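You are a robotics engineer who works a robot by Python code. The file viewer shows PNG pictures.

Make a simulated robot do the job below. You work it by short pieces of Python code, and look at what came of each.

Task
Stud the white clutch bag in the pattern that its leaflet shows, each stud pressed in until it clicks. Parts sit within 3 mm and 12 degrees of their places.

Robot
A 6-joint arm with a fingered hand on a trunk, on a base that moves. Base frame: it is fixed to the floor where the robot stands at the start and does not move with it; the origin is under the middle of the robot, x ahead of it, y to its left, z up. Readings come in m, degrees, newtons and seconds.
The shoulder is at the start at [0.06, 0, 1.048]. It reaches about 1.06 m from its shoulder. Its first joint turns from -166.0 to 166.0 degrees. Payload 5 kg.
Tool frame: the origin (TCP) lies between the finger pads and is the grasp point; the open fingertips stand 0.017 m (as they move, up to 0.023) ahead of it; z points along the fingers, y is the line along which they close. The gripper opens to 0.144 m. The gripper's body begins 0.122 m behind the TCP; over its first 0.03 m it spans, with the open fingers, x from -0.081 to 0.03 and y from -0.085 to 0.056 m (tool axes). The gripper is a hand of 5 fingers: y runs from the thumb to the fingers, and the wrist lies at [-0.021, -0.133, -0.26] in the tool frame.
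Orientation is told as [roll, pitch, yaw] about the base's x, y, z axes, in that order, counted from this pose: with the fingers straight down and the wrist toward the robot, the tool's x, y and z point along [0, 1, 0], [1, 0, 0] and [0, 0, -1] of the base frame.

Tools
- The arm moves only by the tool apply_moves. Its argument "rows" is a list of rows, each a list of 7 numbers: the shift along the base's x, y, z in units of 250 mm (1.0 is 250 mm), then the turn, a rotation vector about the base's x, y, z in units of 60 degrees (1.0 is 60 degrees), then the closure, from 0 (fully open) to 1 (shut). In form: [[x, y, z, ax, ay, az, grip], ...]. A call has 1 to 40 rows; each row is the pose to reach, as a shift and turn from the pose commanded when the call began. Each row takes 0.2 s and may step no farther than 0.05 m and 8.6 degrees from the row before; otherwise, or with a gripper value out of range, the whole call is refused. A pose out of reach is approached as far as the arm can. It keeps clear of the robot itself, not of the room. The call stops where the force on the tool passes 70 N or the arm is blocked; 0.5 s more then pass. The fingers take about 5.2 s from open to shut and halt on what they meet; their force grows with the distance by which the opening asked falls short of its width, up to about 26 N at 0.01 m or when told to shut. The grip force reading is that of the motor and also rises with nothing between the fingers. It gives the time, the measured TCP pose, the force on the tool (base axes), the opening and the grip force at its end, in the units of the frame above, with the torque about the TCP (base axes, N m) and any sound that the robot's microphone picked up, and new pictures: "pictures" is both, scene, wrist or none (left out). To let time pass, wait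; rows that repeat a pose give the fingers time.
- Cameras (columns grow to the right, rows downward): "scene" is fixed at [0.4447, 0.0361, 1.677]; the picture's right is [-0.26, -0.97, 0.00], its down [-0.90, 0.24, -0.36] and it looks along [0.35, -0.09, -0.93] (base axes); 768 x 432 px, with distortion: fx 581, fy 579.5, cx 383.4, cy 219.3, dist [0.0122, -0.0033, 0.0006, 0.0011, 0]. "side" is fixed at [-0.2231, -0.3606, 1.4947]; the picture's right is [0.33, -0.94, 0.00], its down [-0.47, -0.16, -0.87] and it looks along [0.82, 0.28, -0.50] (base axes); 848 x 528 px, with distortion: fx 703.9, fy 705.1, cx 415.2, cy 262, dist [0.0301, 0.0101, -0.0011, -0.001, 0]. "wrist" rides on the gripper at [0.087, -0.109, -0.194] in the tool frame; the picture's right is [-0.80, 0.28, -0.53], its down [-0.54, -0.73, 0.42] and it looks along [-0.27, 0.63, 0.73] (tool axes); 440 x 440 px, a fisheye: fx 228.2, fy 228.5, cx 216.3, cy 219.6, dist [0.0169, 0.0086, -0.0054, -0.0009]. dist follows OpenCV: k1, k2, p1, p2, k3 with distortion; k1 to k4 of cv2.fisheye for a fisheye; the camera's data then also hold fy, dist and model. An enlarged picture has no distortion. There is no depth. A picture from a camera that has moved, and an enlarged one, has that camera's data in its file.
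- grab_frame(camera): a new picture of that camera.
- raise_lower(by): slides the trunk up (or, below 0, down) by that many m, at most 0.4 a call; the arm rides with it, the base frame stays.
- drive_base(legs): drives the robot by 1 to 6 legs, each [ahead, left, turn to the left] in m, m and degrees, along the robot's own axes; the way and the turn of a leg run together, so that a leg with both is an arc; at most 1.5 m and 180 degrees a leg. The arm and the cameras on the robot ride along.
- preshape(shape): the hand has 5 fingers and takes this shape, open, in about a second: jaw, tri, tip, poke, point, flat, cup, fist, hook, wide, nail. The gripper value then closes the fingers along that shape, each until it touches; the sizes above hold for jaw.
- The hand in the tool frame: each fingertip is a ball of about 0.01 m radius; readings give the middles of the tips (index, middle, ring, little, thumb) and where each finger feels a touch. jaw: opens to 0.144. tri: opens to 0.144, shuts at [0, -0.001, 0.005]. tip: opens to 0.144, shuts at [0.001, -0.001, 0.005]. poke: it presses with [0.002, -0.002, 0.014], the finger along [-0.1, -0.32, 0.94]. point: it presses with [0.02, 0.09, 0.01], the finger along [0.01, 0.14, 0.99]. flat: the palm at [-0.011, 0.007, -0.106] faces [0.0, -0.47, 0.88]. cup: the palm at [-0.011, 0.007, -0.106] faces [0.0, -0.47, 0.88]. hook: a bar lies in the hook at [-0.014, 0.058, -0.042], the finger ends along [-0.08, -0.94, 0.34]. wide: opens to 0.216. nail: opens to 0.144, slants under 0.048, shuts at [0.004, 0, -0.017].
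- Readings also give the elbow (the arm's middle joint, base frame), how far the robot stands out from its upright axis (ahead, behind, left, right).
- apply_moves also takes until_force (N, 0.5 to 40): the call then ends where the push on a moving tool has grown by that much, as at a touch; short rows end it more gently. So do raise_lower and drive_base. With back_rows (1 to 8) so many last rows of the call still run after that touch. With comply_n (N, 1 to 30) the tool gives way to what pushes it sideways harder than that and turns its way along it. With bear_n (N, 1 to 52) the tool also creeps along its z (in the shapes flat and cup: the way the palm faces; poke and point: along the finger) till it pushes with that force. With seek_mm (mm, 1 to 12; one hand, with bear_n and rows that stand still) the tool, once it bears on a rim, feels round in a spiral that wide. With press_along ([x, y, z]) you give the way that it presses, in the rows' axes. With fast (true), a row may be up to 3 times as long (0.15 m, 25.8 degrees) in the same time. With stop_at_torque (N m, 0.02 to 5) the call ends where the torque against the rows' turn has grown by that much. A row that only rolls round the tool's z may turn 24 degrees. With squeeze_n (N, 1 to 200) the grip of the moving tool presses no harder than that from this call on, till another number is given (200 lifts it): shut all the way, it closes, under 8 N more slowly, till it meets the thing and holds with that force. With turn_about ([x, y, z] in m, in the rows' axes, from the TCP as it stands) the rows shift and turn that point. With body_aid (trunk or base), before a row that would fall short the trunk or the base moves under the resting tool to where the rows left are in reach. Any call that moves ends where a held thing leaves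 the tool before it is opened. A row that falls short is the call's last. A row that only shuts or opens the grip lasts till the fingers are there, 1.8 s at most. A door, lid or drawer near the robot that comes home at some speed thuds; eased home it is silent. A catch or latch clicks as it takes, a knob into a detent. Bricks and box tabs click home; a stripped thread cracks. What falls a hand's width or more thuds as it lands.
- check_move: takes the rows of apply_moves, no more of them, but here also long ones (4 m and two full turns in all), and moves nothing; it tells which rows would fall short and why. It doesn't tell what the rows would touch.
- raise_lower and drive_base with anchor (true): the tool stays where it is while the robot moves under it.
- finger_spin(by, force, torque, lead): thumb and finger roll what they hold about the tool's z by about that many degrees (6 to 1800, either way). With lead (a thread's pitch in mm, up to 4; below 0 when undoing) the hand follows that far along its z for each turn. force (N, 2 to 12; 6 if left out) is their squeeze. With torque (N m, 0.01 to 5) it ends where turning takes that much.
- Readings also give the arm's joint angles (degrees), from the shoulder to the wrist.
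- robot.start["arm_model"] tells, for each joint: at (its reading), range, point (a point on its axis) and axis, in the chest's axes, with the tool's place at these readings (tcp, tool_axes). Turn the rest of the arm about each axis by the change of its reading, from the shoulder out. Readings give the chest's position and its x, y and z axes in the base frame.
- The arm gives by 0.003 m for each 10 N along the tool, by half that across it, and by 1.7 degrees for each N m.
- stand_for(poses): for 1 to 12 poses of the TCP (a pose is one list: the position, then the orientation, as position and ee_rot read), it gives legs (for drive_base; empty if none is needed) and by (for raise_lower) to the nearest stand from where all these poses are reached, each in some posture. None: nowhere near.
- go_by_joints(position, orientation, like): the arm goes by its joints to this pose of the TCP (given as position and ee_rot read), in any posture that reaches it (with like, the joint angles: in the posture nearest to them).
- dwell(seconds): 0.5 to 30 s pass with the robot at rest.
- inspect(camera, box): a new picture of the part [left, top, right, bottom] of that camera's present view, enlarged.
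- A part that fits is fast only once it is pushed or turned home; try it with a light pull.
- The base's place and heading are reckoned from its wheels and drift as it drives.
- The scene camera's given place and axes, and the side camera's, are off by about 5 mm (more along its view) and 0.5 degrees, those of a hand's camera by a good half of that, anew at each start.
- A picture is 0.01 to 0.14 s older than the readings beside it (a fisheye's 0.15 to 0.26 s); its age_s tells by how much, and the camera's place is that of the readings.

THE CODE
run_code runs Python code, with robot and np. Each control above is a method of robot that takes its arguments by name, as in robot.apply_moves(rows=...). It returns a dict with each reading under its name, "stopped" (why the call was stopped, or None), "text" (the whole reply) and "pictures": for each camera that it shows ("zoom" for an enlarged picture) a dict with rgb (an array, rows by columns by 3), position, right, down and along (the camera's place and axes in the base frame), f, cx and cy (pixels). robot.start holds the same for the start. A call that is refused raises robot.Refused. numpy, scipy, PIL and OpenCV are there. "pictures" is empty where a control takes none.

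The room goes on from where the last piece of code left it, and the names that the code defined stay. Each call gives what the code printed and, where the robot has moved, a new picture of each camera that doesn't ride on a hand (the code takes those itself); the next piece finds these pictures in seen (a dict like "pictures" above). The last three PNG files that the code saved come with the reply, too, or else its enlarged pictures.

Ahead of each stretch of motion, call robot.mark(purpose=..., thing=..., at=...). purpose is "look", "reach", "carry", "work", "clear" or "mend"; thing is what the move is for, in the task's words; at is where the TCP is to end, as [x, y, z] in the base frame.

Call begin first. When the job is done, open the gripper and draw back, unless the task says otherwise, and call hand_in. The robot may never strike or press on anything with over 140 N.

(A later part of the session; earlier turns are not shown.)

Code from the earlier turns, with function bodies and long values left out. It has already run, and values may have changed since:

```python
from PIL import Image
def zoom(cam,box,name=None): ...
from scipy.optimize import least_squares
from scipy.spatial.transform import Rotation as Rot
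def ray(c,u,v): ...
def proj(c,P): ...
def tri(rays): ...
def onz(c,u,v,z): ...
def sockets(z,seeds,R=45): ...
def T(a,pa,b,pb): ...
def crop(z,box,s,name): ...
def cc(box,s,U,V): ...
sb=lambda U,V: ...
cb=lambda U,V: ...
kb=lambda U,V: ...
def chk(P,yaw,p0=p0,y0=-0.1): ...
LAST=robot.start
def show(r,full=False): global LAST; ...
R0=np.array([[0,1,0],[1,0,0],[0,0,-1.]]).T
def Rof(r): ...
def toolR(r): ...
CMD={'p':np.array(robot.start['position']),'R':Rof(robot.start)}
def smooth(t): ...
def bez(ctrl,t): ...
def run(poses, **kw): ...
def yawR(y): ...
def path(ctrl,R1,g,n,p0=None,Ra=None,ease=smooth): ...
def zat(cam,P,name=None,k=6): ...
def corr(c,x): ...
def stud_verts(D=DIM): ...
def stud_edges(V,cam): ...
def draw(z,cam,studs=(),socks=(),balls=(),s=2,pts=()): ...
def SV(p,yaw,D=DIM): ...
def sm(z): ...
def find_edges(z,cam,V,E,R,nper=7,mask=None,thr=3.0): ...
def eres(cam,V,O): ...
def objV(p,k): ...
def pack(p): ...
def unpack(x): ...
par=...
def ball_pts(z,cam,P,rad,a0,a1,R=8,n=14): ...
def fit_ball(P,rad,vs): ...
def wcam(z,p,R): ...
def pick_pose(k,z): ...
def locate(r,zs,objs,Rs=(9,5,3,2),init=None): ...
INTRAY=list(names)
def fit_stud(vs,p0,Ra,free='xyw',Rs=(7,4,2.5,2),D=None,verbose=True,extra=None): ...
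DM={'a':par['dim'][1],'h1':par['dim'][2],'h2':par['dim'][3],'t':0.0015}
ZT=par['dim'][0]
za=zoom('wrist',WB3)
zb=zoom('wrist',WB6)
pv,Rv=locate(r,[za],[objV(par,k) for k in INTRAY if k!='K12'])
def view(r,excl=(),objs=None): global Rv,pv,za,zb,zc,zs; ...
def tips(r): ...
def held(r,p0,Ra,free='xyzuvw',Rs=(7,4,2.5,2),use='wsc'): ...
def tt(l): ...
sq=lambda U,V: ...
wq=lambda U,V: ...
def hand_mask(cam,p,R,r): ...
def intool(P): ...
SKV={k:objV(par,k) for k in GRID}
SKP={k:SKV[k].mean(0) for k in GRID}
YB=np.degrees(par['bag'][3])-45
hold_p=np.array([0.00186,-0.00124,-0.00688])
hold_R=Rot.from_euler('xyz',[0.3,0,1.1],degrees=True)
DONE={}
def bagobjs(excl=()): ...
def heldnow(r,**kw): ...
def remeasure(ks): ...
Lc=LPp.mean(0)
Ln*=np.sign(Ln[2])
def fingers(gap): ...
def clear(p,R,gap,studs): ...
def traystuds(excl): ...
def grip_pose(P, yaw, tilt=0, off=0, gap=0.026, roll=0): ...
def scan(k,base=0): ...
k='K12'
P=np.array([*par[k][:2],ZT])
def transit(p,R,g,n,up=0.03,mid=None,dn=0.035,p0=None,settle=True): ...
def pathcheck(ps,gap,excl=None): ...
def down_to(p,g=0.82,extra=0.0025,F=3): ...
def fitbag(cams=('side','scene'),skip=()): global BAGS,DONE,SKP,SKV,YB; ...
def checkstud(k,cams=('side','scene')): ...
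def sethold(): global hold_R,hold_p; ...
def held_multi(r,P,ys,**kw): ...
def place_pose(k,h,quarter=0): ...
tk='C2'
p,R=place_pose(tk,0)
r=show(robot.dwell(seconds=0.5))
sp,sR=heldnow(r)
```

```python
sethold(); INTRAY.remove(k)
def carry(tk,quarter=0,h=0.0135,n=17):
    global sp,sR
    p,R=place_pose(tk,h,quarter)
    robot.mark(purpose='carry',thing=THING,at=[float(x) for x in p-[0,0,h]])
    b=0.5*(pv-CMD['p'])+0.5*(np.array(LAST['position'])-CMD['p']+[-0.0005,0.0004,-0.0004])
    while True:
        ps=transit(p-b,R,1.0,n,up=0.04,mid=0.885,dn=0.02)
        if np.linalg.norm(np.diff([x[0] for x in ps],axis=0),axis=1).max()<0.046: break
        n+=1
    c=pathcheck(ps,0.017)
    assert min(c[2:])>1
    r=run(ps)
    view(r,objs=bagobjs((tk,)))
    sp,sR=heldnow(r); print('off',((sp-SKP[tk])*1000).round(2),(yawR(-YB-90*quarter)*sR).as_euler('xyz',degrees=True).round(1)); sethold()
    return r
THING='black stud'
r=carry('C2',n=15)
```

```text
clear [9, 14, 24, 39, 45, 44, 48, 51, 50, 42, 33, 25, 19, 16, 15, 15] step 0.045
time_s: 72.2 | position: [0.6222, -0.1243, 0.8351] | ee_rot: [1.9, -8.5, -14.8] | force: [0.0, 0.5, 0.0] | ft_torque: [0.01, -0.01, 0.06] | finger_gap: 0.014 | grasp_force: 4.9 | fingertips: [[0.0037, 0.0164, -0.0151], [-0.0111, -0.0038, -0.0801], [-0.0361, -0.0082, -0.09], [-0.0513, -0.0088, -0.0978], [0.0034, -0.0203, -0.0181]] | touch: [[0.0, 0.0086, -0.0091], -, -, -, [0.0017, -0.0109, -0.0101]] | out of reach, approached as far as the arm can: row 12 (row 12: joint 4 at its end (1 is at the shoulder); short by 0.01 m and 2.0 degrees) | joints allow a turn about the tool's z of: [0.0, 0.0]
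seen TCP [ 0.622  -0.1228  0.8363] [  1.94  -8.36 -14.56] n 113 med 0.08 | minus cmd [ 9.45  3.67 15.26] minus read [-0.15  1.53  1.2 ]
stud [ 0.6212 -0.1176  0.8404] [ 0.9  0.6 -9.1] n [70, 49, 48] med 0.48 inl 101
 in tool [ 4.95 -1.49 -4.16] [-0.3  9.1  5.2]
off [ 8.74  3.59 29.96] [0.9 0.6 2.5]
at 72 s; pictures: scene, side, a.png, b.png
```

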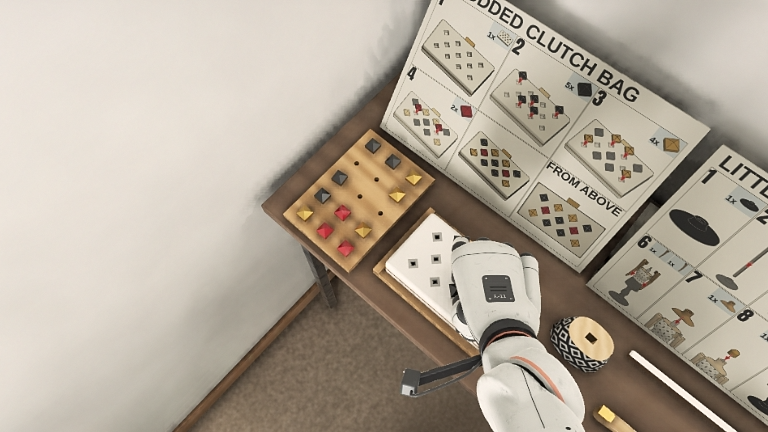

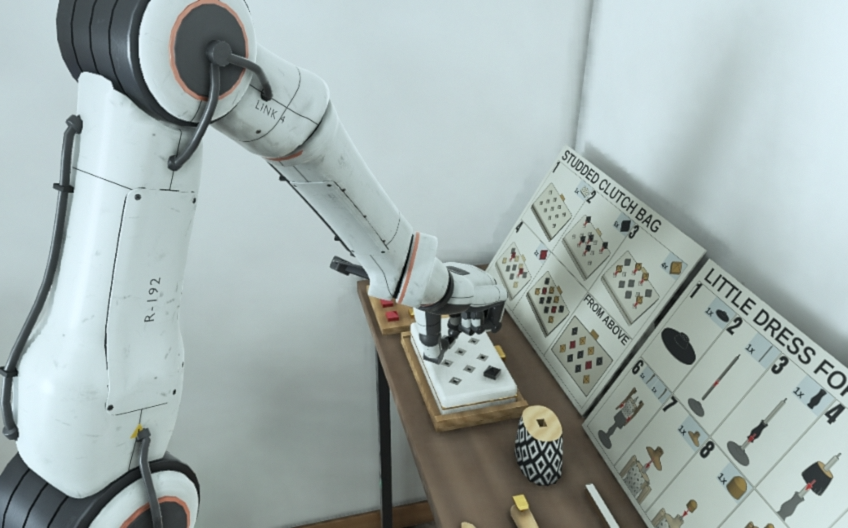

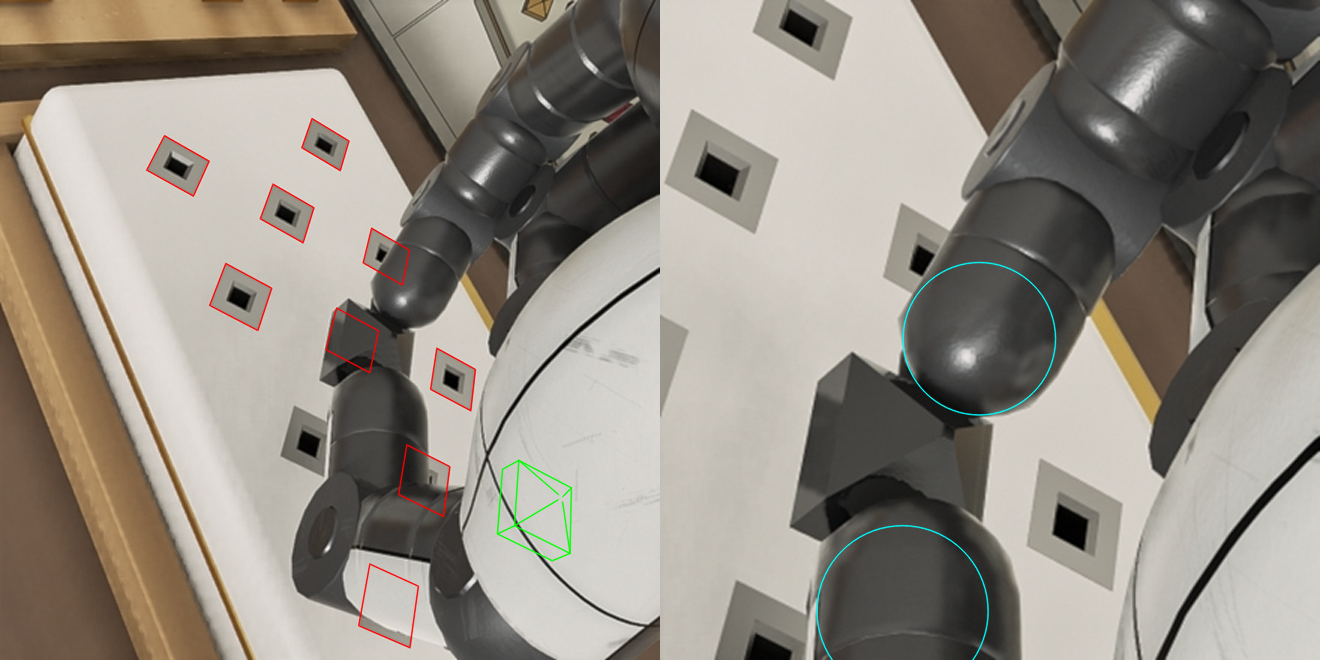

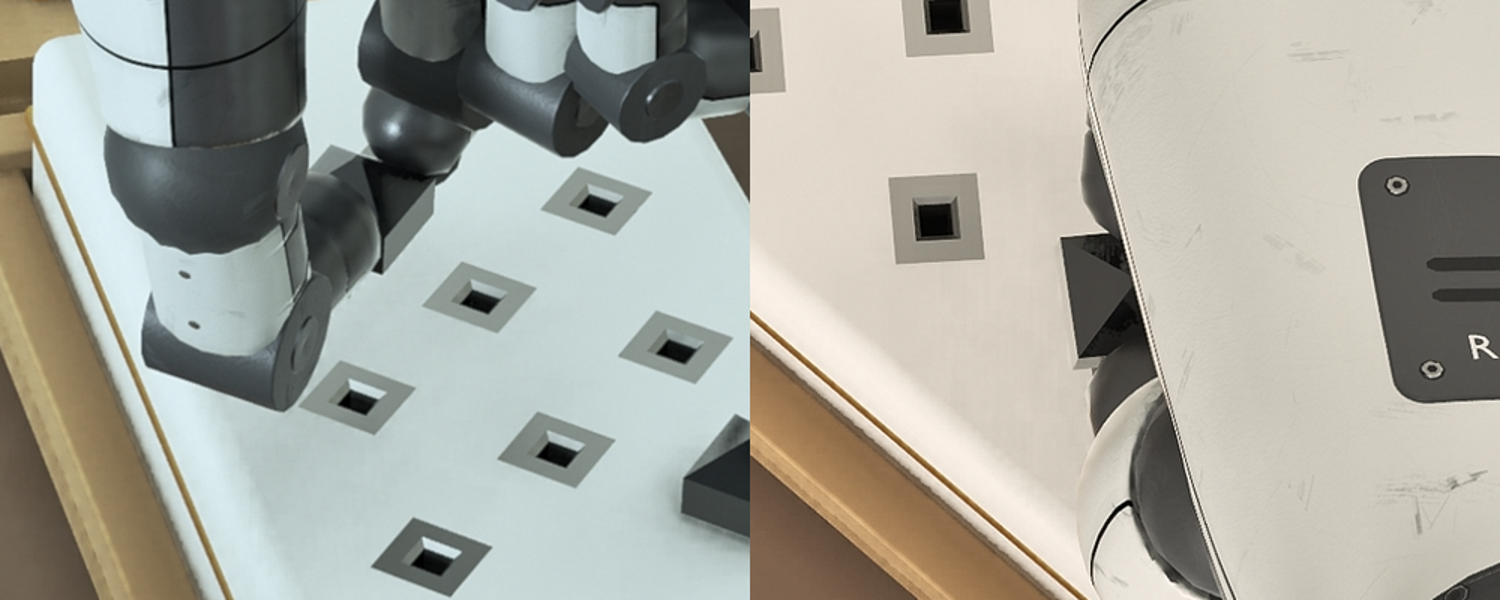

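```python
print(r['stopped'],r['joint angles'],r['chest position'],r['trunk travel left (down, up)']); print(r['text'][-700:])
AM=robot.start['arm_model']; JI=[0,1,3,4,5,6]
def fk(q,chest=np.array([0.001,0,1.048])):
    T=np.eye(4); pts=[]
    for j,a in zip(JI,q):
        ax=np.array(AM['axis'][j]); P=np.array(AM['point'][j]); Rj=Rot.from_rotvec(ax/np.linalg.norm(ax)*np.radians(a-AM['at'][j])).as_matrix()
        pts.append(T[:3,:3]@P+T[:3,3]+chest)
        M=np.eye(4); M[:3,:3]=Rj; M[:3,3]=P-Rj@P; T=T@M
    return T[:3,:3]@AM['tcp']+T[:3,3]+chest, T[:3,:3]@np.array(AM['tool_axes']).T, pts
def ik(p,R,q0,dz=0):
    ch=np.array(LAST['chest position'])+[0,0,dz]; Rt=R.as_matrix()@R0
    def F(q):
        a,b,_=fk(q,ch); return np.r_[a-p,0.3*Rot.from_matrix(b@Rt.T).as_rotvec()]
    s=least_squares(F,q0,method='lm'); return s.x,np.linalg.norm(s.fun)
def jnow(): return np.array(LAST['joint angles'])[JI]
print(fk(jnow())[0],r['position'])
np.set_printoptions(suppress=True,linewidth=160)
for dz in (0,-0.08,-0.15):
    print('dz',dz)
    for nm,P,y,tl in [('C2u',SKP['C2'],-17,9),('C2v',SKP['C2'],73,9),('A0v',SKP['A0'],78,0),('C3v',SKP['C3'],78,0),('C1u',SKP['C1'],-11.5,0),('A2u',SKP['A2'],-11.5,0),('C3u',SKP['C3'],-11.5,0),('B1-v',SKP['B1'],-101.5,0),
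      ('K02',[*par['K02'][:2],ZT],40,0),('K14n',[*par['K14'][:2],ZT],-56.6,0),('K04n',[*par['K04'][:2],ZT],-47,0),('K04s',[*par['K04'][:2],ZT],25,0),('G24s',[*par['G24'][:2],ZT],30,0),('G00n',[*par['G00'][:2],ZT],-56,5)]:
        q,e=ik(np.array(P)-[0,0,0.006],yawR(y)*Rot.from_euler('y',-tl,degrees=True),np.array([10,40,90,30 if y>-10 else -30,35,-y-20.]),dz); print('  ',nm,q.round(),round(e,4))
```

```text
None [15.8, 15.0, 0.0, 128.7, 163.4, 11.0, -168.7] [0.0018, -0.0007, 1.0476] [-0.457, 0.133]
0038, -0.0801], [-0.0361, -0.0082, -0.09], [-0.0513, -0.0088, -0.0978], [0.0034, -0.0203, -0.0181]]
touch: [[0.0, 0.0086, -0.0091], -, -, -, [0.0017, -0.0109, -0.0101]]
joint angles: [15.8, 15.0, 0.0, 128.7, 163.4, 11.0, -168.7]
elbow: [0.1827, -0.0348, 1.3787]
out of reach, approached as far as the arm can: row 12 (row 12: joint 4 at its end (1 is at the shoulder); short by 0.01 m and 2.0 degrees)
joints allow a turn about the tool's z of: [0.0, 0.0]
trunk travel left (down, up): [-0.457, 0.133]
robot x, y, heading: [-0.0018, 0.0011, -0.1]
stands out: [0.692, 0.319, 0.319, 0.319]
chest position: [0.0018, -0.0007, 1.0476]
chest axes: [[1.0, 0.0, -0.0009], [0.0, 1.0, 0.0], [0.0009, 0.0, 1.0]]
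[ 0.62160919 -0.12485544  0.83604113] [0.6222, -0.1243, 0.8351]
dz 0
   C2u [ 13.  18. 131.  15. -18.  -3.] 0.0
   C2v [  29.   42.   90.   25.   82. -153.] 0.0
   A0v [  21.   56.   61.   12.   88. -140.] 0.0
   C3v [  29.   37.   94.   17.   79. -151.] 0.0
   C1u [ 11.  23. 118.  -6.   2.   5.] 0.0
   A2u [ 20.  25. 115.  54.   7. -65.] 0.0
   C3u [ 20.  16. 129. -73.  -6.  69.] 0.0
   B1-v [ -0.  39.  91. -62.  77. 103.] 0.0
   K02 [  8.  66.  48.  24.  54. -84.] 0.0
   K14n [ -1.  65.  50. -57.  60.  63.] 0.0
   K04n [ -1.  72.  37. -51.  59.  50.] 0.0
   K04s [ 11.  75.  31.  15.  54. -65.] 0.0
   G24s [ 17.  60.  59.  28.  49. -86.] 0.0
   G00n [-16.  57.  65. -69.  64.  85.] 0.0
dz -0.08
   C2u [ 13.   7. 130.  43.  -5. -38.] 0.0
   C2v [  29.   35.   89.   20.   89. -149.] 0.0
   A0v [  21.   50.   59.    8.   96. -138.] 0.0
   C3v [  29.   30.   92.   11.   87. -148.] 0.0
   C1u [ 11.  14. 116.  -4.  14.  -3.] 0.0
   A2u [ 20.  16. 113.  16.  17. -31.] 0.0
   C3u [ 20.   6. 127.  23.  13. -36.] 0.0
   B1-v [ -0.  32.  89. -63.  85.  94.] 0.0
   K02 [  8.  60.  47.  18.  60. -81.] 0.0
   K14n [ -1.  59.  49. -55.  66.  56.] 0.0
   K04n [ -1.  66.  35. -51.  66.  43.] 0.0
   K04s [ 11.  70.  29.  10.  62. -63.] 0.0
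   G24s [ 17.  54.  58.  22.  55. -82.] 0.0
   G00n [-16.  51.  65. -67.  70.  77.] 0.0
dz -0.15
   C2u [ 13.  -0. 127. -21.   9.  19.] 0.0
   C2v [  29.   30.   86.   16.   96. -146.] 0.0
   A0v [  21.   48.   54.    4.  105. -137.] 0.0
   C3v [  29.   26.   89.    7.   96. -147.] 0.0
   C1u [ 11.   8. 113.  -7.  25.  -6.] 0.0
   A2u [ 20.  11. 110.   6.  27. -25.] 0.0
   C3u [ 20.  -0. 123.   8.  25. -26.] 0.0
   B1-v [ -0.  28.  86. -65.  93.  86.] 0.0
   K02 [  8.  57.  42.  13.  68. -78.] 0.0
   K14n [ -1.  56.  44. -55.  74.  48.] 0.0
   K04n [ -1.  65.  28. -51.  75.  35.] 0.0
   K04s [ 11.  74.  12.   1.  76. -62.] 0.0003
   G24s [ 17.  50.  54.  16.  62. -79.] 0.0
   G00n [-16.  47.  62. -66.  76.  69.] 0.0
at 72 s; pictures: none, as the robot has not moved
```

```python
def rows_of(poses):
    return [[float(x) for x in list((p-CMD['p'])/0.25)+list((R*CMD['R'].inv()).as_rotvec(degrees=True)/60)+[g]] for p,R,g in poses]
print(robot.check_move(rows=[[0,0,0,0,0,0,1]])['text'])
t=np.array(r['fingertips']); print((np.array(r['position'])+(toolR(r)@t.T).T).round(4))
CMD['p']=np.array(r['position']); CMD['R']=Rof(r)
hold_p=np.array([0.00539,-0.00213,-0.00532]); hold_R=Rot.from_euler('xyz',[-0.7,9.0,5.4],degrees=True)
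p,R=place_pose('C2',0.0145,1)
ps=path([CMD['p']+[0,0,0.004],p+[0,0,0.016],p],R,1.0,16)
print(robot.check_move(rows=rows_of(ps))['text']); pathcheck(ps,0.017)
def sim(ps,dz=0,pr=True):
    q=jnow(); out=[]
    for p_,R_,_ in ps:
        q,e=ik(p_,R_,q,dz); out.append(np.r_[q,e*1000,(fk(q)[2][4]-Lc)@Ln*1000])
    out=np.array(out)
    if pr: print(out.round())
    return out
_=sim(ps)
```

```text
every row is in reach
fingertips at the last pose, as now bent (base frame): [[0.636, -0.124, 0.855], [0.603, -0.134, 0.915], [0.592, -0.156, 0.923], [0.585, -0.172, 0.931], [0.601, -0.116, 0.852]]
[[ 0.6365 -0.1248  0.8526]
 [ 0.6037 -0.1336  0.9134]
 [ 0.5917 -0.1566  0.9217]
 [ 0.5861 -0.1712  0.9288]
 [ 0.6009 -0.1158  0.8501]]
every row is in reach
fingertips at the last pose, as now bent (base frame): [[0.618, -0.106, 0.84], [0.626, -0.139, 0.899], [0.648, -0.152, 0.908], [0.663, -0.159, 0.915], [0.609, -0.141, 0.836]]
clear [29, 29, 29, 30, 30, 30, 30, 28, 27, 25, 22, 20, 16, 14, 12, 11] step 0.003
[[  16.   15.  129.  159.   11. -165.    0.  394.]
 [  17.   15.  128.  143.   12. -153.    0.  389.]
 [  19.   16.  128.  124.   15. -140.    0.  380.]
 [  21.   16.  126.  107.   19. -130.    0.  367.]
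 [  23.   18.  124.   92.   25. -126.    0.  352.]
 [  25.   20.  122.   80.   32. -125.    0.  334.]
 [  27.   22.  118.   70.   39. -126.    0.  314.]
 [  28.   24.  114.   61.   47. -128.    0.  293.]
 [  29.   27.  110.   53.   54. -131.    0.  272.]
 [  30.   30.  105.   46.   61. -135.    0.  252.]
 [  30.   33.  101.   39.   68. -138.    0.  233.]
 [  30.   36.   97.   34.   73. -142.    0.  217.]
 [  29.   38.   93.   29.   78. -145.    0.  204.]
 [  29.   40.   90.   26.   82. -148.    0.  195.]
 [  29.   41.   88.   24.   84. -149.    0.  189.]
 [  29.   42.   87.   23.   85. -150.    0.  187.]]
at 72 s; pictures: scene, side
```

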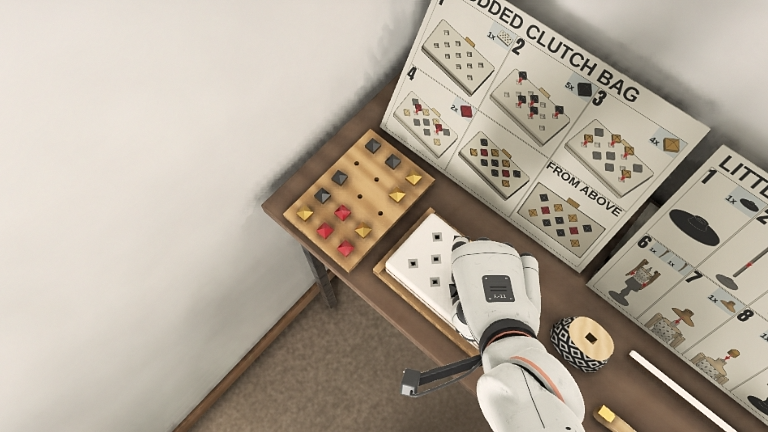

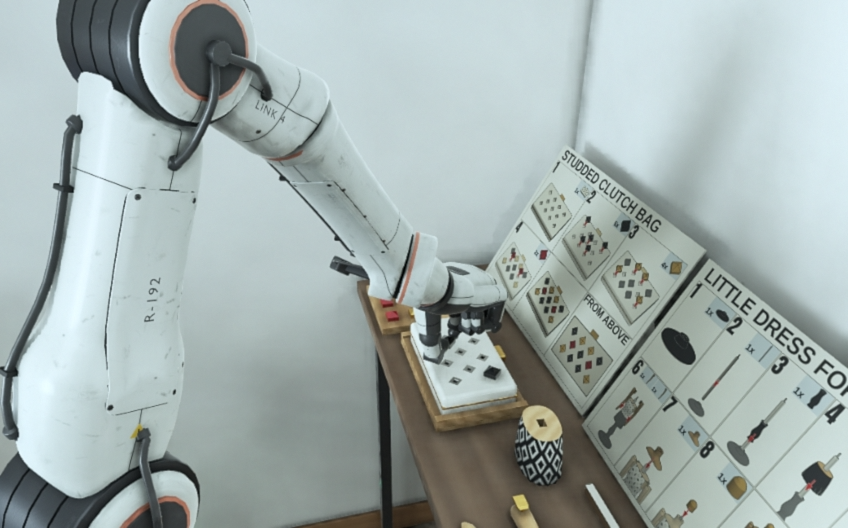

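```python
CMD['p']=np.array(r['position'])+[-0.0005,0,0.0015]
def run(poses,**kw):
    rows=rows_of(poses)
    if len(rows)>8:
        c=robot.check_move(rows=rows)['text']
        assert c.startswith('every row is in reach'),c
    r=robot.apply_moves(rows=rows,**kw)
    if r['stopped'] or 'bear_n' in kw or 'out of reach' in r['text']:
        CMD['p']=np.array(r['position']); CMD['R']=poses[-1][1]
        if 'out of reach' in r['text']: CMD['R']=Rof(r)
    else:
        CMD['p']=np.array(poses[-1][0]); CMD['R']=poses[-1][1]
    return show(r)
tk='C1'; Q=1
p,R=place_pose(tk,0.0145,Q)
ps=path([CMD['p']+[0,0,0.004],p+[0,0,0.018],p],R,1.0,16); ps.append(ps[-1])
pathcheck(ps,0.017); o=sim(ps,pr=False); print(o.min(0).round(),o.max(0).round())
robot.mark(purpose='mend',thing='black stud',at=[float(x) for x in p])
r=run(ps)
def look(tk,Q,**kw):
    global sp,sR
    view(LAST,objs=bagobjs((tk,)))
    sp,sR=heldnow(LAST,**kw); tip=sp+sR.apply([0,0,-0.007])
    print('off',((sp-SKP[tk])*1000).round(2),'shank tip',((tip-SKP[tk])*1000).round(2),(yawR(-YB-90*Q)*sR).as_euler('xyz',degrees=True).round(1)); sethold()
look(tk,Q)
for u in ('ws','wc','sc'): heldnow(r,use=u)
```

```text
clear [30, 30, 31, 31, 32, 32, 31, 30, 28, 26, 23, 21, 18, 16, 14, 13, 13] step 0.006
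[  16.   15.   82.   24.   11. -164.    0.  186.] [  27.   45.  129.  158.   85. -123.    0.  395.]
time_s: 75.7 | position: [0.6544, -0.097, 0.8189] | ee_rot: [1.6, -9.2, 72.8] | force: [-0.2, -0.9, 0.1] | ft_torque: [-0.02, 0.04, -0.01] | finger_gap: 0.0136 | grasp_force: 4.9 | fingertips: [[0.0037, 0.0164, -0.0151], [-0.0117, -0.0043, -0.081], [-0.0359, -0.0073, -0.0913], [-0.0513, -0.0088, -0.0978], [0.0031, -0.0189, -0.0176]] | touch: [[-0.0006, 0.0087, -0.0081], -, -, -, [0.001, -0.0109, -0.0115]] | joints allow a turn about the tool's z of: [80.0, -30.0]
seen TCP [ 0.6537 -0.0958  0.8192] [ 1.47 -8.76 72.54] n 77 med 0.08 | minus cmd [-1.45 -0.16 -0.61] minus read [-0.67  1.19  0.33]
stud [ 0.647  -0.0976  0.8251] [-0.3  0.9 78.6] n [72, 36, 64] med 0.39 inl 111
 in tool [ 6.03 -2.79 -6.21] [-0.9  9.8  5.9]
off [-2.28 -0.69 14.68] shank tip [-2.27 -0.8   7.68] [-0.3  0.9  0.3]
stud [ 0.6485 -0.096   0.823 ] [-0.2 -0.1 78.8] n [65, 42] med 0.15 inl 88
 in tool [ 5.01 -1.17 -3.88] [-0.7  8.8  6.1]
stud [ 0.6471 -0.0975  0.8251] [-0.3  0.4 78.7] n [72, 66] med 0.39 inl 93
 in tool [ 6.02 -2.69 -6.21] [-0.9  9.2  6. ]
stud [ 0.6472 -0.0976  0.8237] [ 0.3  0.1 78.9] n [62, 70] med 0.12 inl 113
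 in tool [ 5.85 -2.93 -4.83] [-0.2  9.   6.2]
at 76 s; pictures: scene, side, a.png, b.png
```

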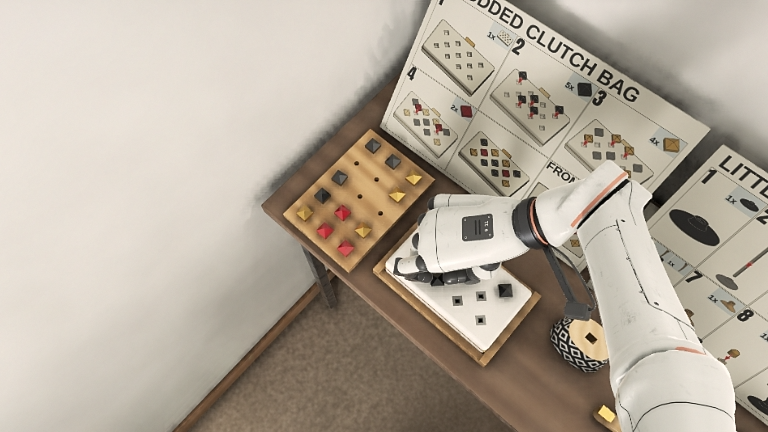

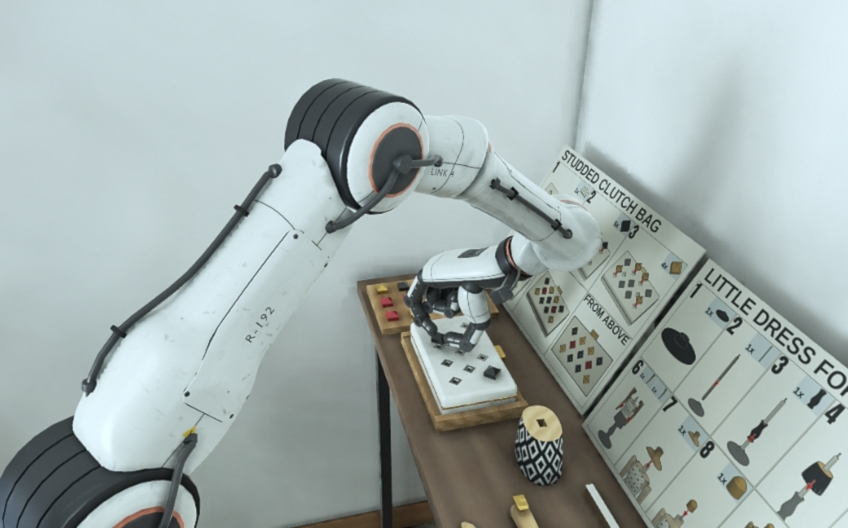

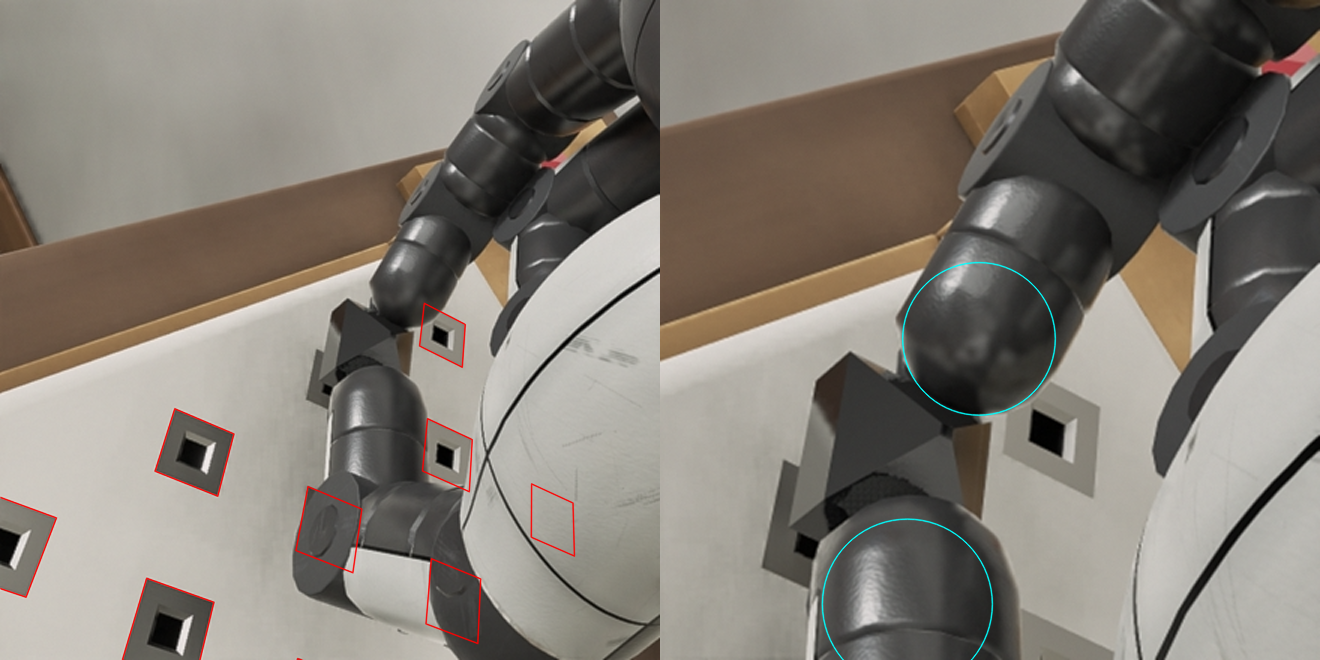

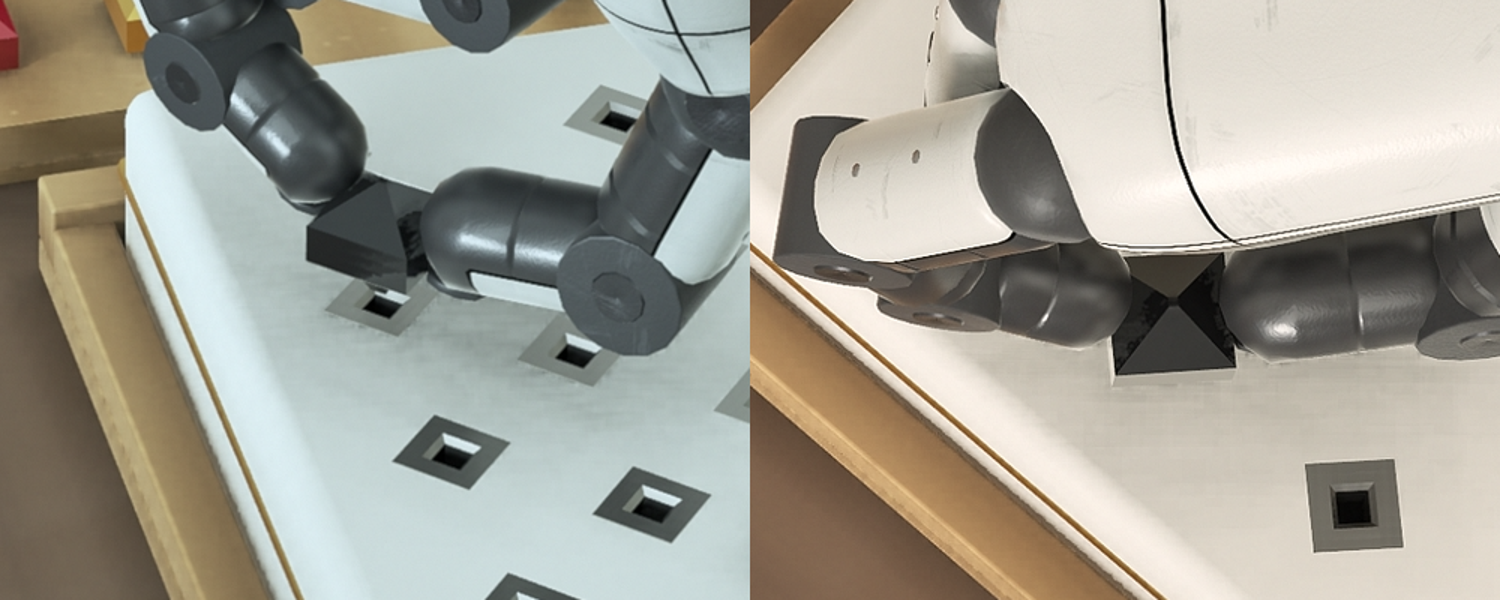

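```python
fitbag(skip=('C1','B1','B0','C0','A0','A1'))
ze=zoom('wrist',[100,260,240,400])
pv2,Rv2=locate(r,[za,ze,zb],bagobjs())
cS=corr(zs,par['side']);cC=corr(zc,par['scene'])
sp,sR=heldnow(r,use='sc'); V=sR.apply(stud_verts(DM))+sp
def ov(z,cam,V,P,s=5,w=350):
    im=draw(z,cam,[V],list(SKV.values()),s=s); u,v=proj(cam,P)[0]*s
    im=np.pad(im,((w,w),(w,w),(0,0)))
    return np.clip((im[int(v):int(v)+2*w,int(u):int(u)+2*w]/255.)**0.7*255,0,255).astype(np.uint8)
Image.fromarray(np.hstack([ov(zs,cS,V,sp),ov(zc,cC,V,sp),ov(zb,wcam(zb,pv2,Rv2),V,sp,s=3)])).save('a.png')
Image.fromarray(draw(ze,wcam(ze,pv2,Rv2),list(DONE.values()),list(SKV.values()))).save('b.png')
```

```text
bag moved [0. 0.] -0.02 n 307 med 0.15
seen TCP [ 0.6537 -0.0959  0.8193] [ 1.52 -8.83 72.49] n 305 med 0.13 | minus cmd [-1.48 -0.25 -0.5 ] minus read [-0.7   1.11  0.44]
stud [ 0.6472 -0.0976  0.8237] [ 0.3  0.1 78.9] n [62, 70] med 0.12 inl 113
 in tool [ 5.85 -2.93 -4.83] [-0.2  9.   6.2]
at 76 s; pictures: b.png
```

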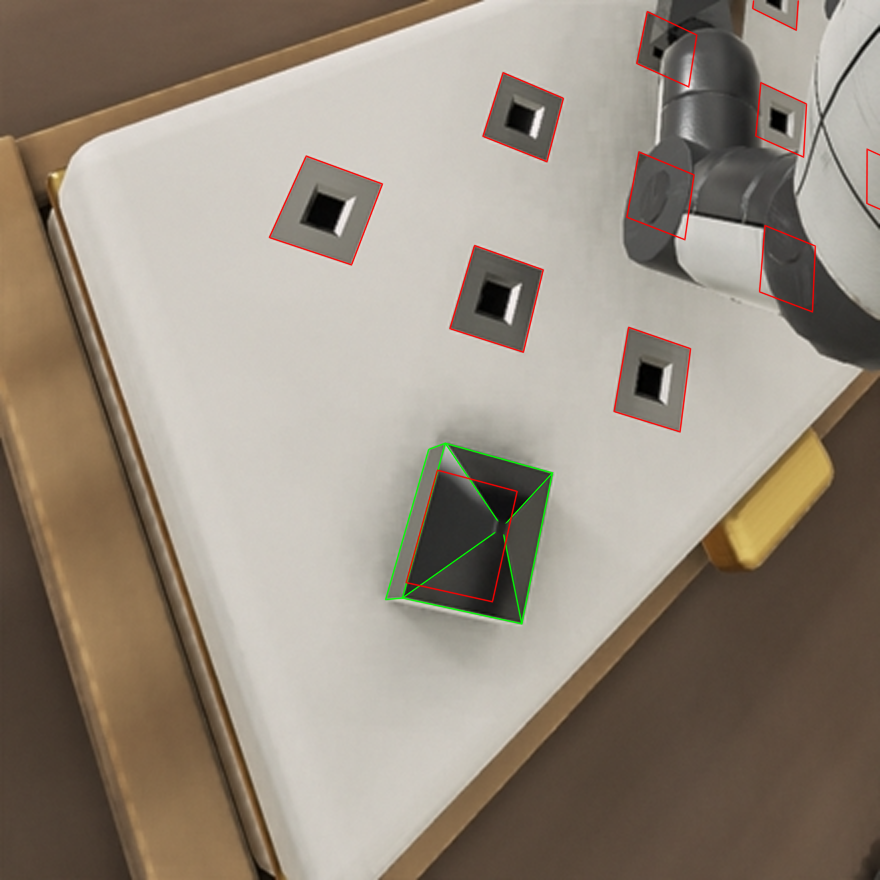

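View /workdir/runs/start0/a.png

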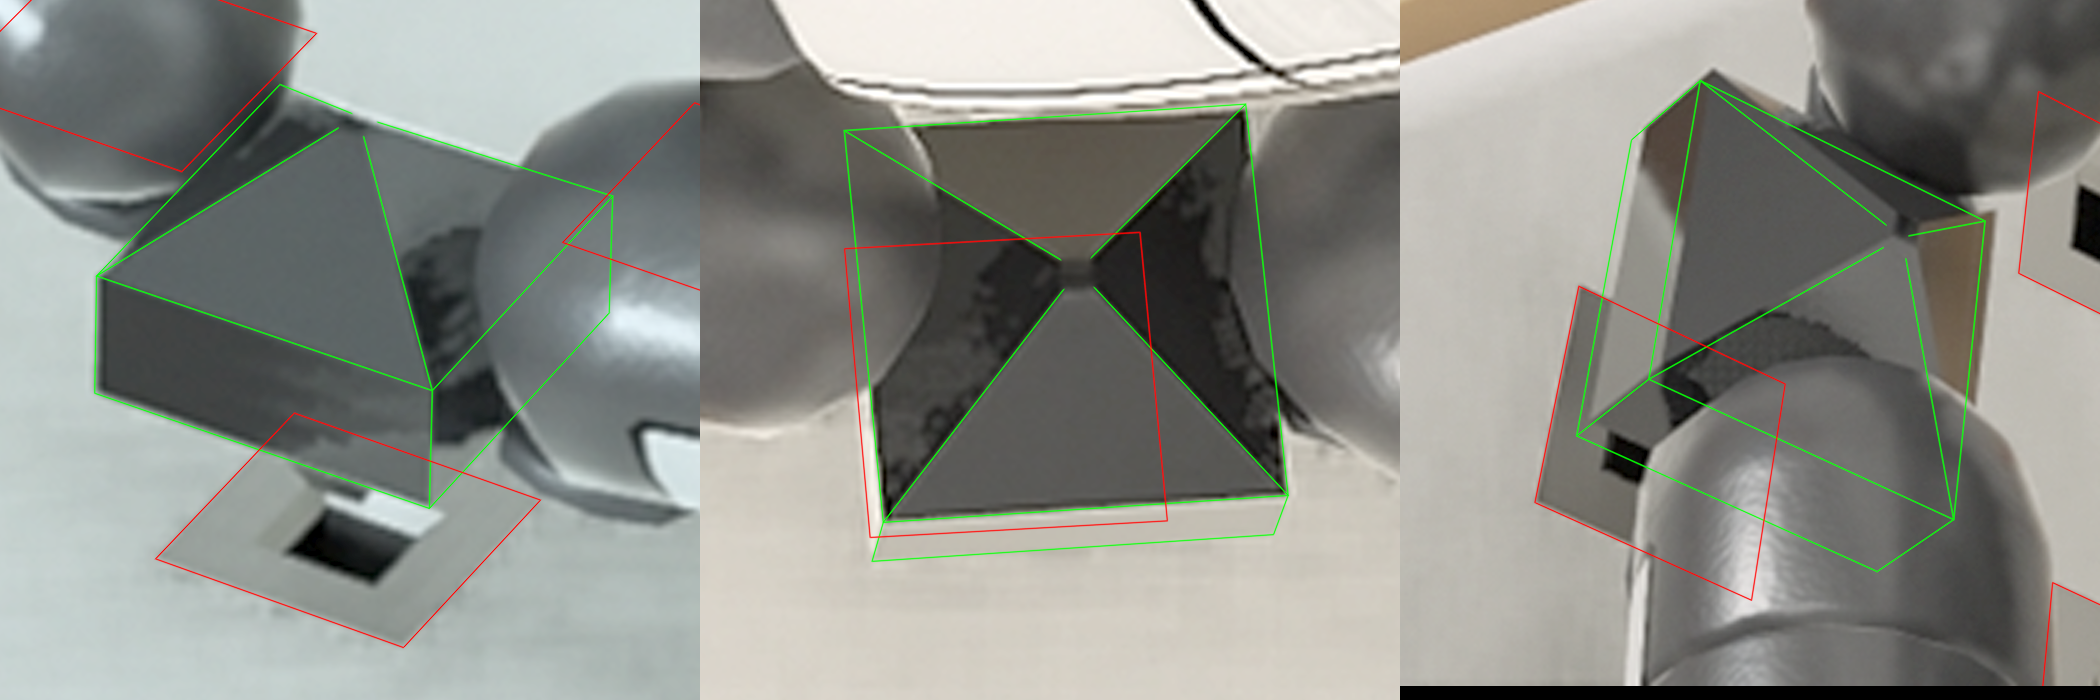

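```python
def look(tk,Q,use='sc'):
    global sp,sR
    view(LAST,objs=bagobjs((tk,)))
    a,b=heldnow(LAST,use='wsc')
    sp,sR=held(LAST,a,b,use=use,Rs=(5,3,2)) if use!='wsc' else (a,b)
    tip=sp+sR.apply([0,0,-0.007])
    print('OFF',((sp-SKP[tk])*1000).round(2),'shank tip',((tip-SKP[tk])*1000).round(2),(yawR(-YB-90*Q)*sR).as_euler('xyz',degrees=True).round(1)); sethold()
def aim(tk,Q,h):
    # commanded pose that puts the held stud upright at height h over the socket
    dR=yawR(YB+90*Q)*sR.inv()
    if dR.magnitude()<np.radians(1.2): dR=Rot.identity()
    newtcp=SKP[tk]+[0,0,h]+dR.apply(pv-sp)
    return CMD['p']+(newtcp-pv),dR*CMD['R']
sethold()
q,R=aim(tk,Q,0.0097)
robot.mark(purpose='carry',thing='black stud',at=[float(x) for x in q-[0,0,0.0095]])
ps=path([q],R,1.0,3); ps.append(ps[-1])
r=run(ps); look(tk,Q)
```

```text
time_s: 76.5 | position: [0.6574, -0.0961, 0.8162] | ee_rot: [1.6, -9.2, 72.7] | force: [0.1, -0.5, -0.7] | ft_torque: [0.01, 0.02, -0.02] | finger_gap: 0.0136 | grasp_force: 4.9 | fingertips: [[0.0037, 0.0164, -0.0151], [-0.0117, -0.0043, -0.081], [-0.0359, -0.0073, -0.0913], [-0.0513, -0.0088, -0.0978], [0.0031, -0.0189, -0.0176]] | touch: [[-0.0011, 0.0091, -0.0082], -, -, -, [0.0008, -0.0107, -0.0104]] | joints allow a turn about the tool's z of: [80.0, -30.0]
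seen TCP [ 0.6569 -0.0962  0.8169] [ 1.61 -9.02 72.64] n 79 med 0.07 | minus cmd [-0.39 -1.24  0.63] minus read [-0.46 -0.12  0.67]
stud [ 0.6509 -0.0973  0.8218] [ 0.4  0.2 78.8] n [69, 60, 68] med 0.13 inl 179
 in tool [ 5.57 -2.04 -5.19] [-0.3  9.3  5.9]
stud [ 0.6509 -0.0973  0.822 ] [ 0.4  0.1 78.8] n [60, 68] med 0.09 inl 117
 in tool [ 5.61 -1.97 -5.35] [-0.3  9.3  6. ]
OFF [ 1.57 -0.37 11.59] shank tip [ 1.53 -0.37  4.59] [0.4 0.1 0.5]
at 77 s; pictures: scene, side, a.png, b.png
```

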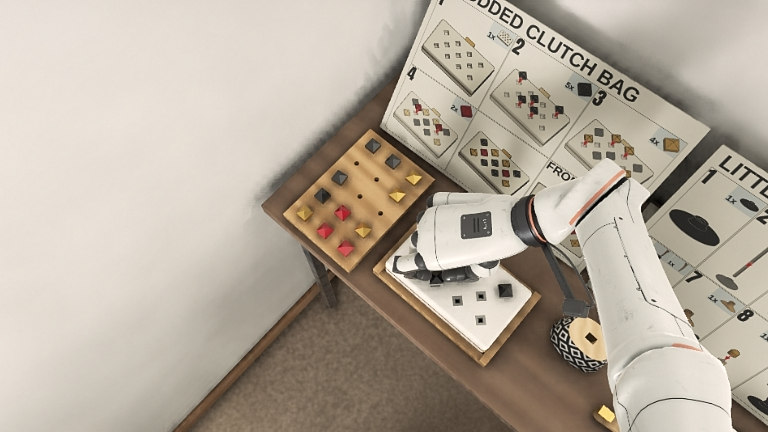

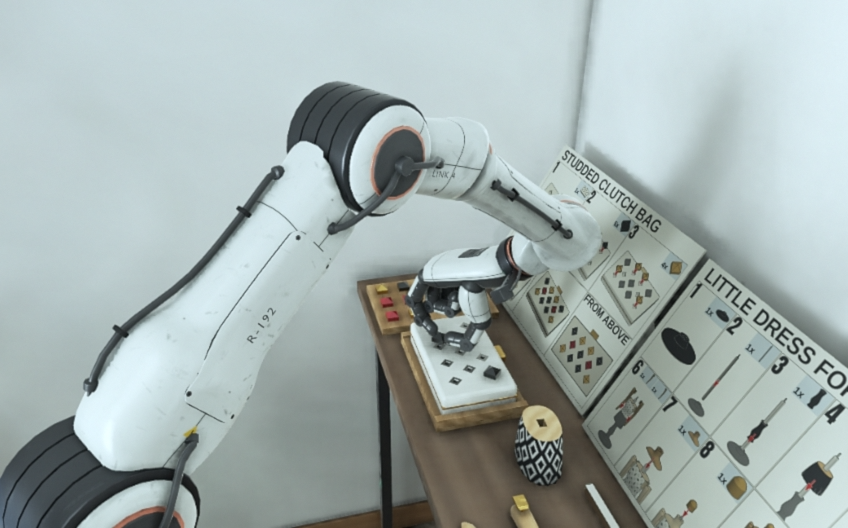

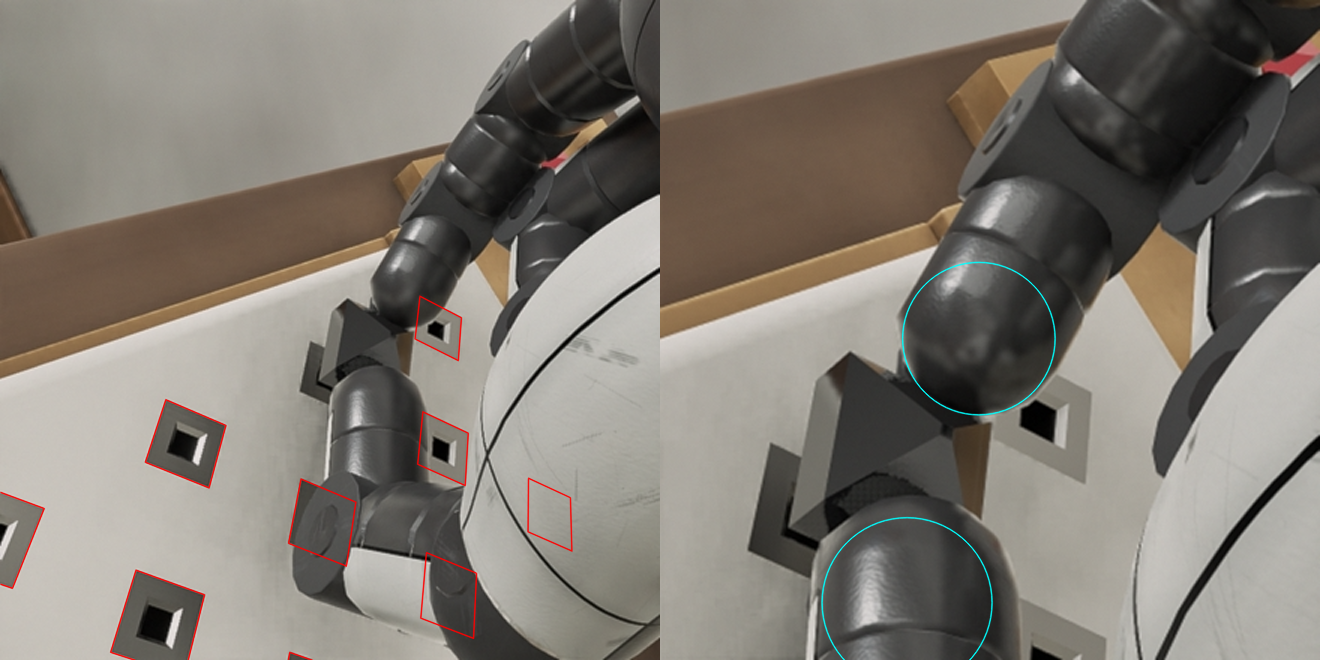

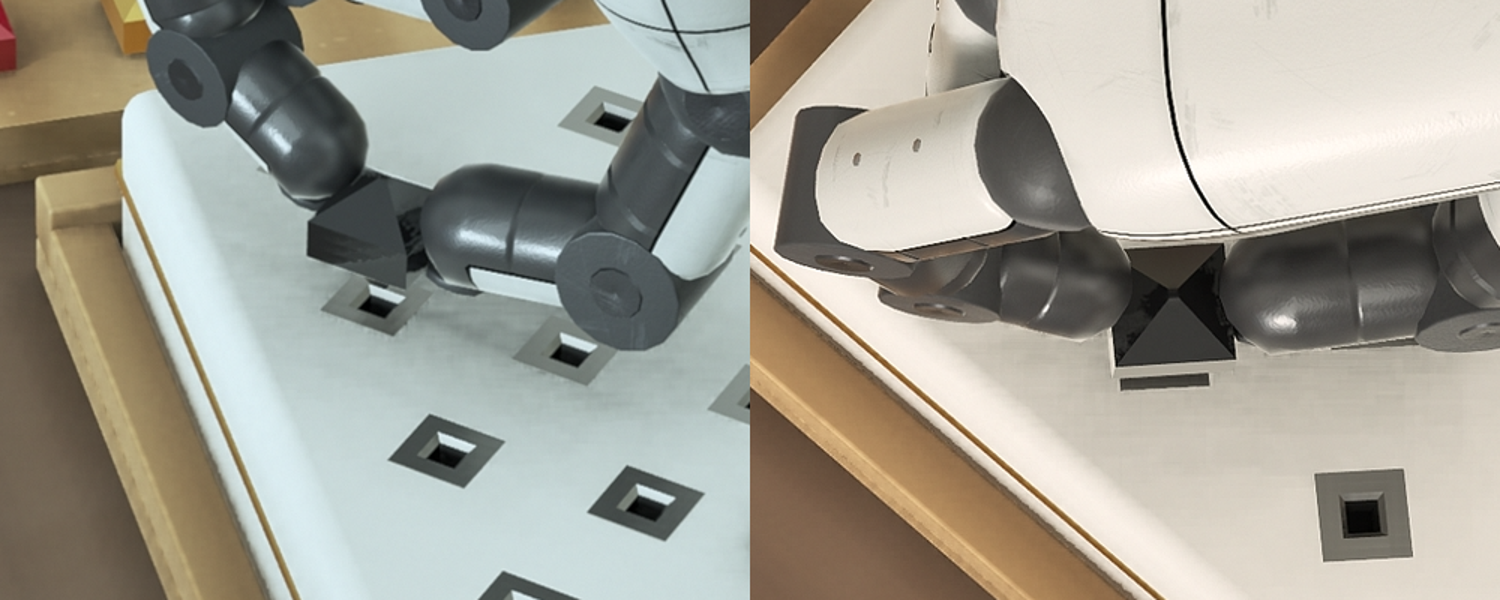

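```python
def insert(tk,Q,gain=0.75,hend=-0.0008,F=3.0):
    o=sp-SKP[tk]; q,R=aim(tk,Q,o[2]); q=q+(1-gain)*o*[1,1,0]
    hs=[h for h in (0.0115,0.0095) if h<o[2]-0.0008]+list(np.arange(0.008,hend-0.0007,-0.0015))
    return run([(q+[0,0,h-o[2]],R,1.0) for h in hs],until_force=F)
r=insert(tk,Q); look(tk,Q)
```

```text
time_s: 78.7 | position: [0.6554, -0.0947, 0.8064] | ee_rot: [1.6, -9.2, 72.7] | force: [-0.2, -0.2, 0.2] | ft_torque: [0.02, -0.02, 0.01] | finger_gap: 0.0137 | grasp_force: 5.0 | fingertips: [[0.0037, 0.0164, -0.0151], [-0.0117, -0.0043, -0.081], [-0.0359, -0.0073, -0.0913], [-0.0513, -0.0088, -0.0978], [0.0031, -0.0189, -0.0176]] | touch: [[-0.0012, 0.0091, -0.0084], -, -, -, [0.0009, -0.0119, -0.0098]] | joints allow a turn about the tool's z of: [80.0, -30.0] | heard: snap | stopped in row 8: the force on the tool changed by as much as was asked; the commanded pose now lies on the row's line, as far along as the tool got
seen TCP [ 0.6552 -0.0956  0.806 ] [ 1.64 -8.92 72.64] n 86 med 0.08 | minus cmd [-0.16 -0.92 -0.39] minus read [-0.16 -0.92 -0.39]
stud [ 0.6496 -0.0965  0.8104] [ 0.  -0.3 79.5] n [67, 61, 65] med 0.5 inl 107
 in tool [ 5.23 -1.75 -4.62] [-0.5  8.8  6.7]
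stud [ 0.6494 -0.0962  0.8111] [-0.8  0.1 79.6] n [63, 63] med 0.14 inl 113
 in tool [ 5.53 -1.47 -5.2 ] [-1.3  9.2  6.8]
OFF [0.11 0.72 0.67] shank tip [ 0.2   0.69 -6.33] [-0.8  0.1  1.2]
at 79 s; pictures: scene, side, a.png, b.png
```

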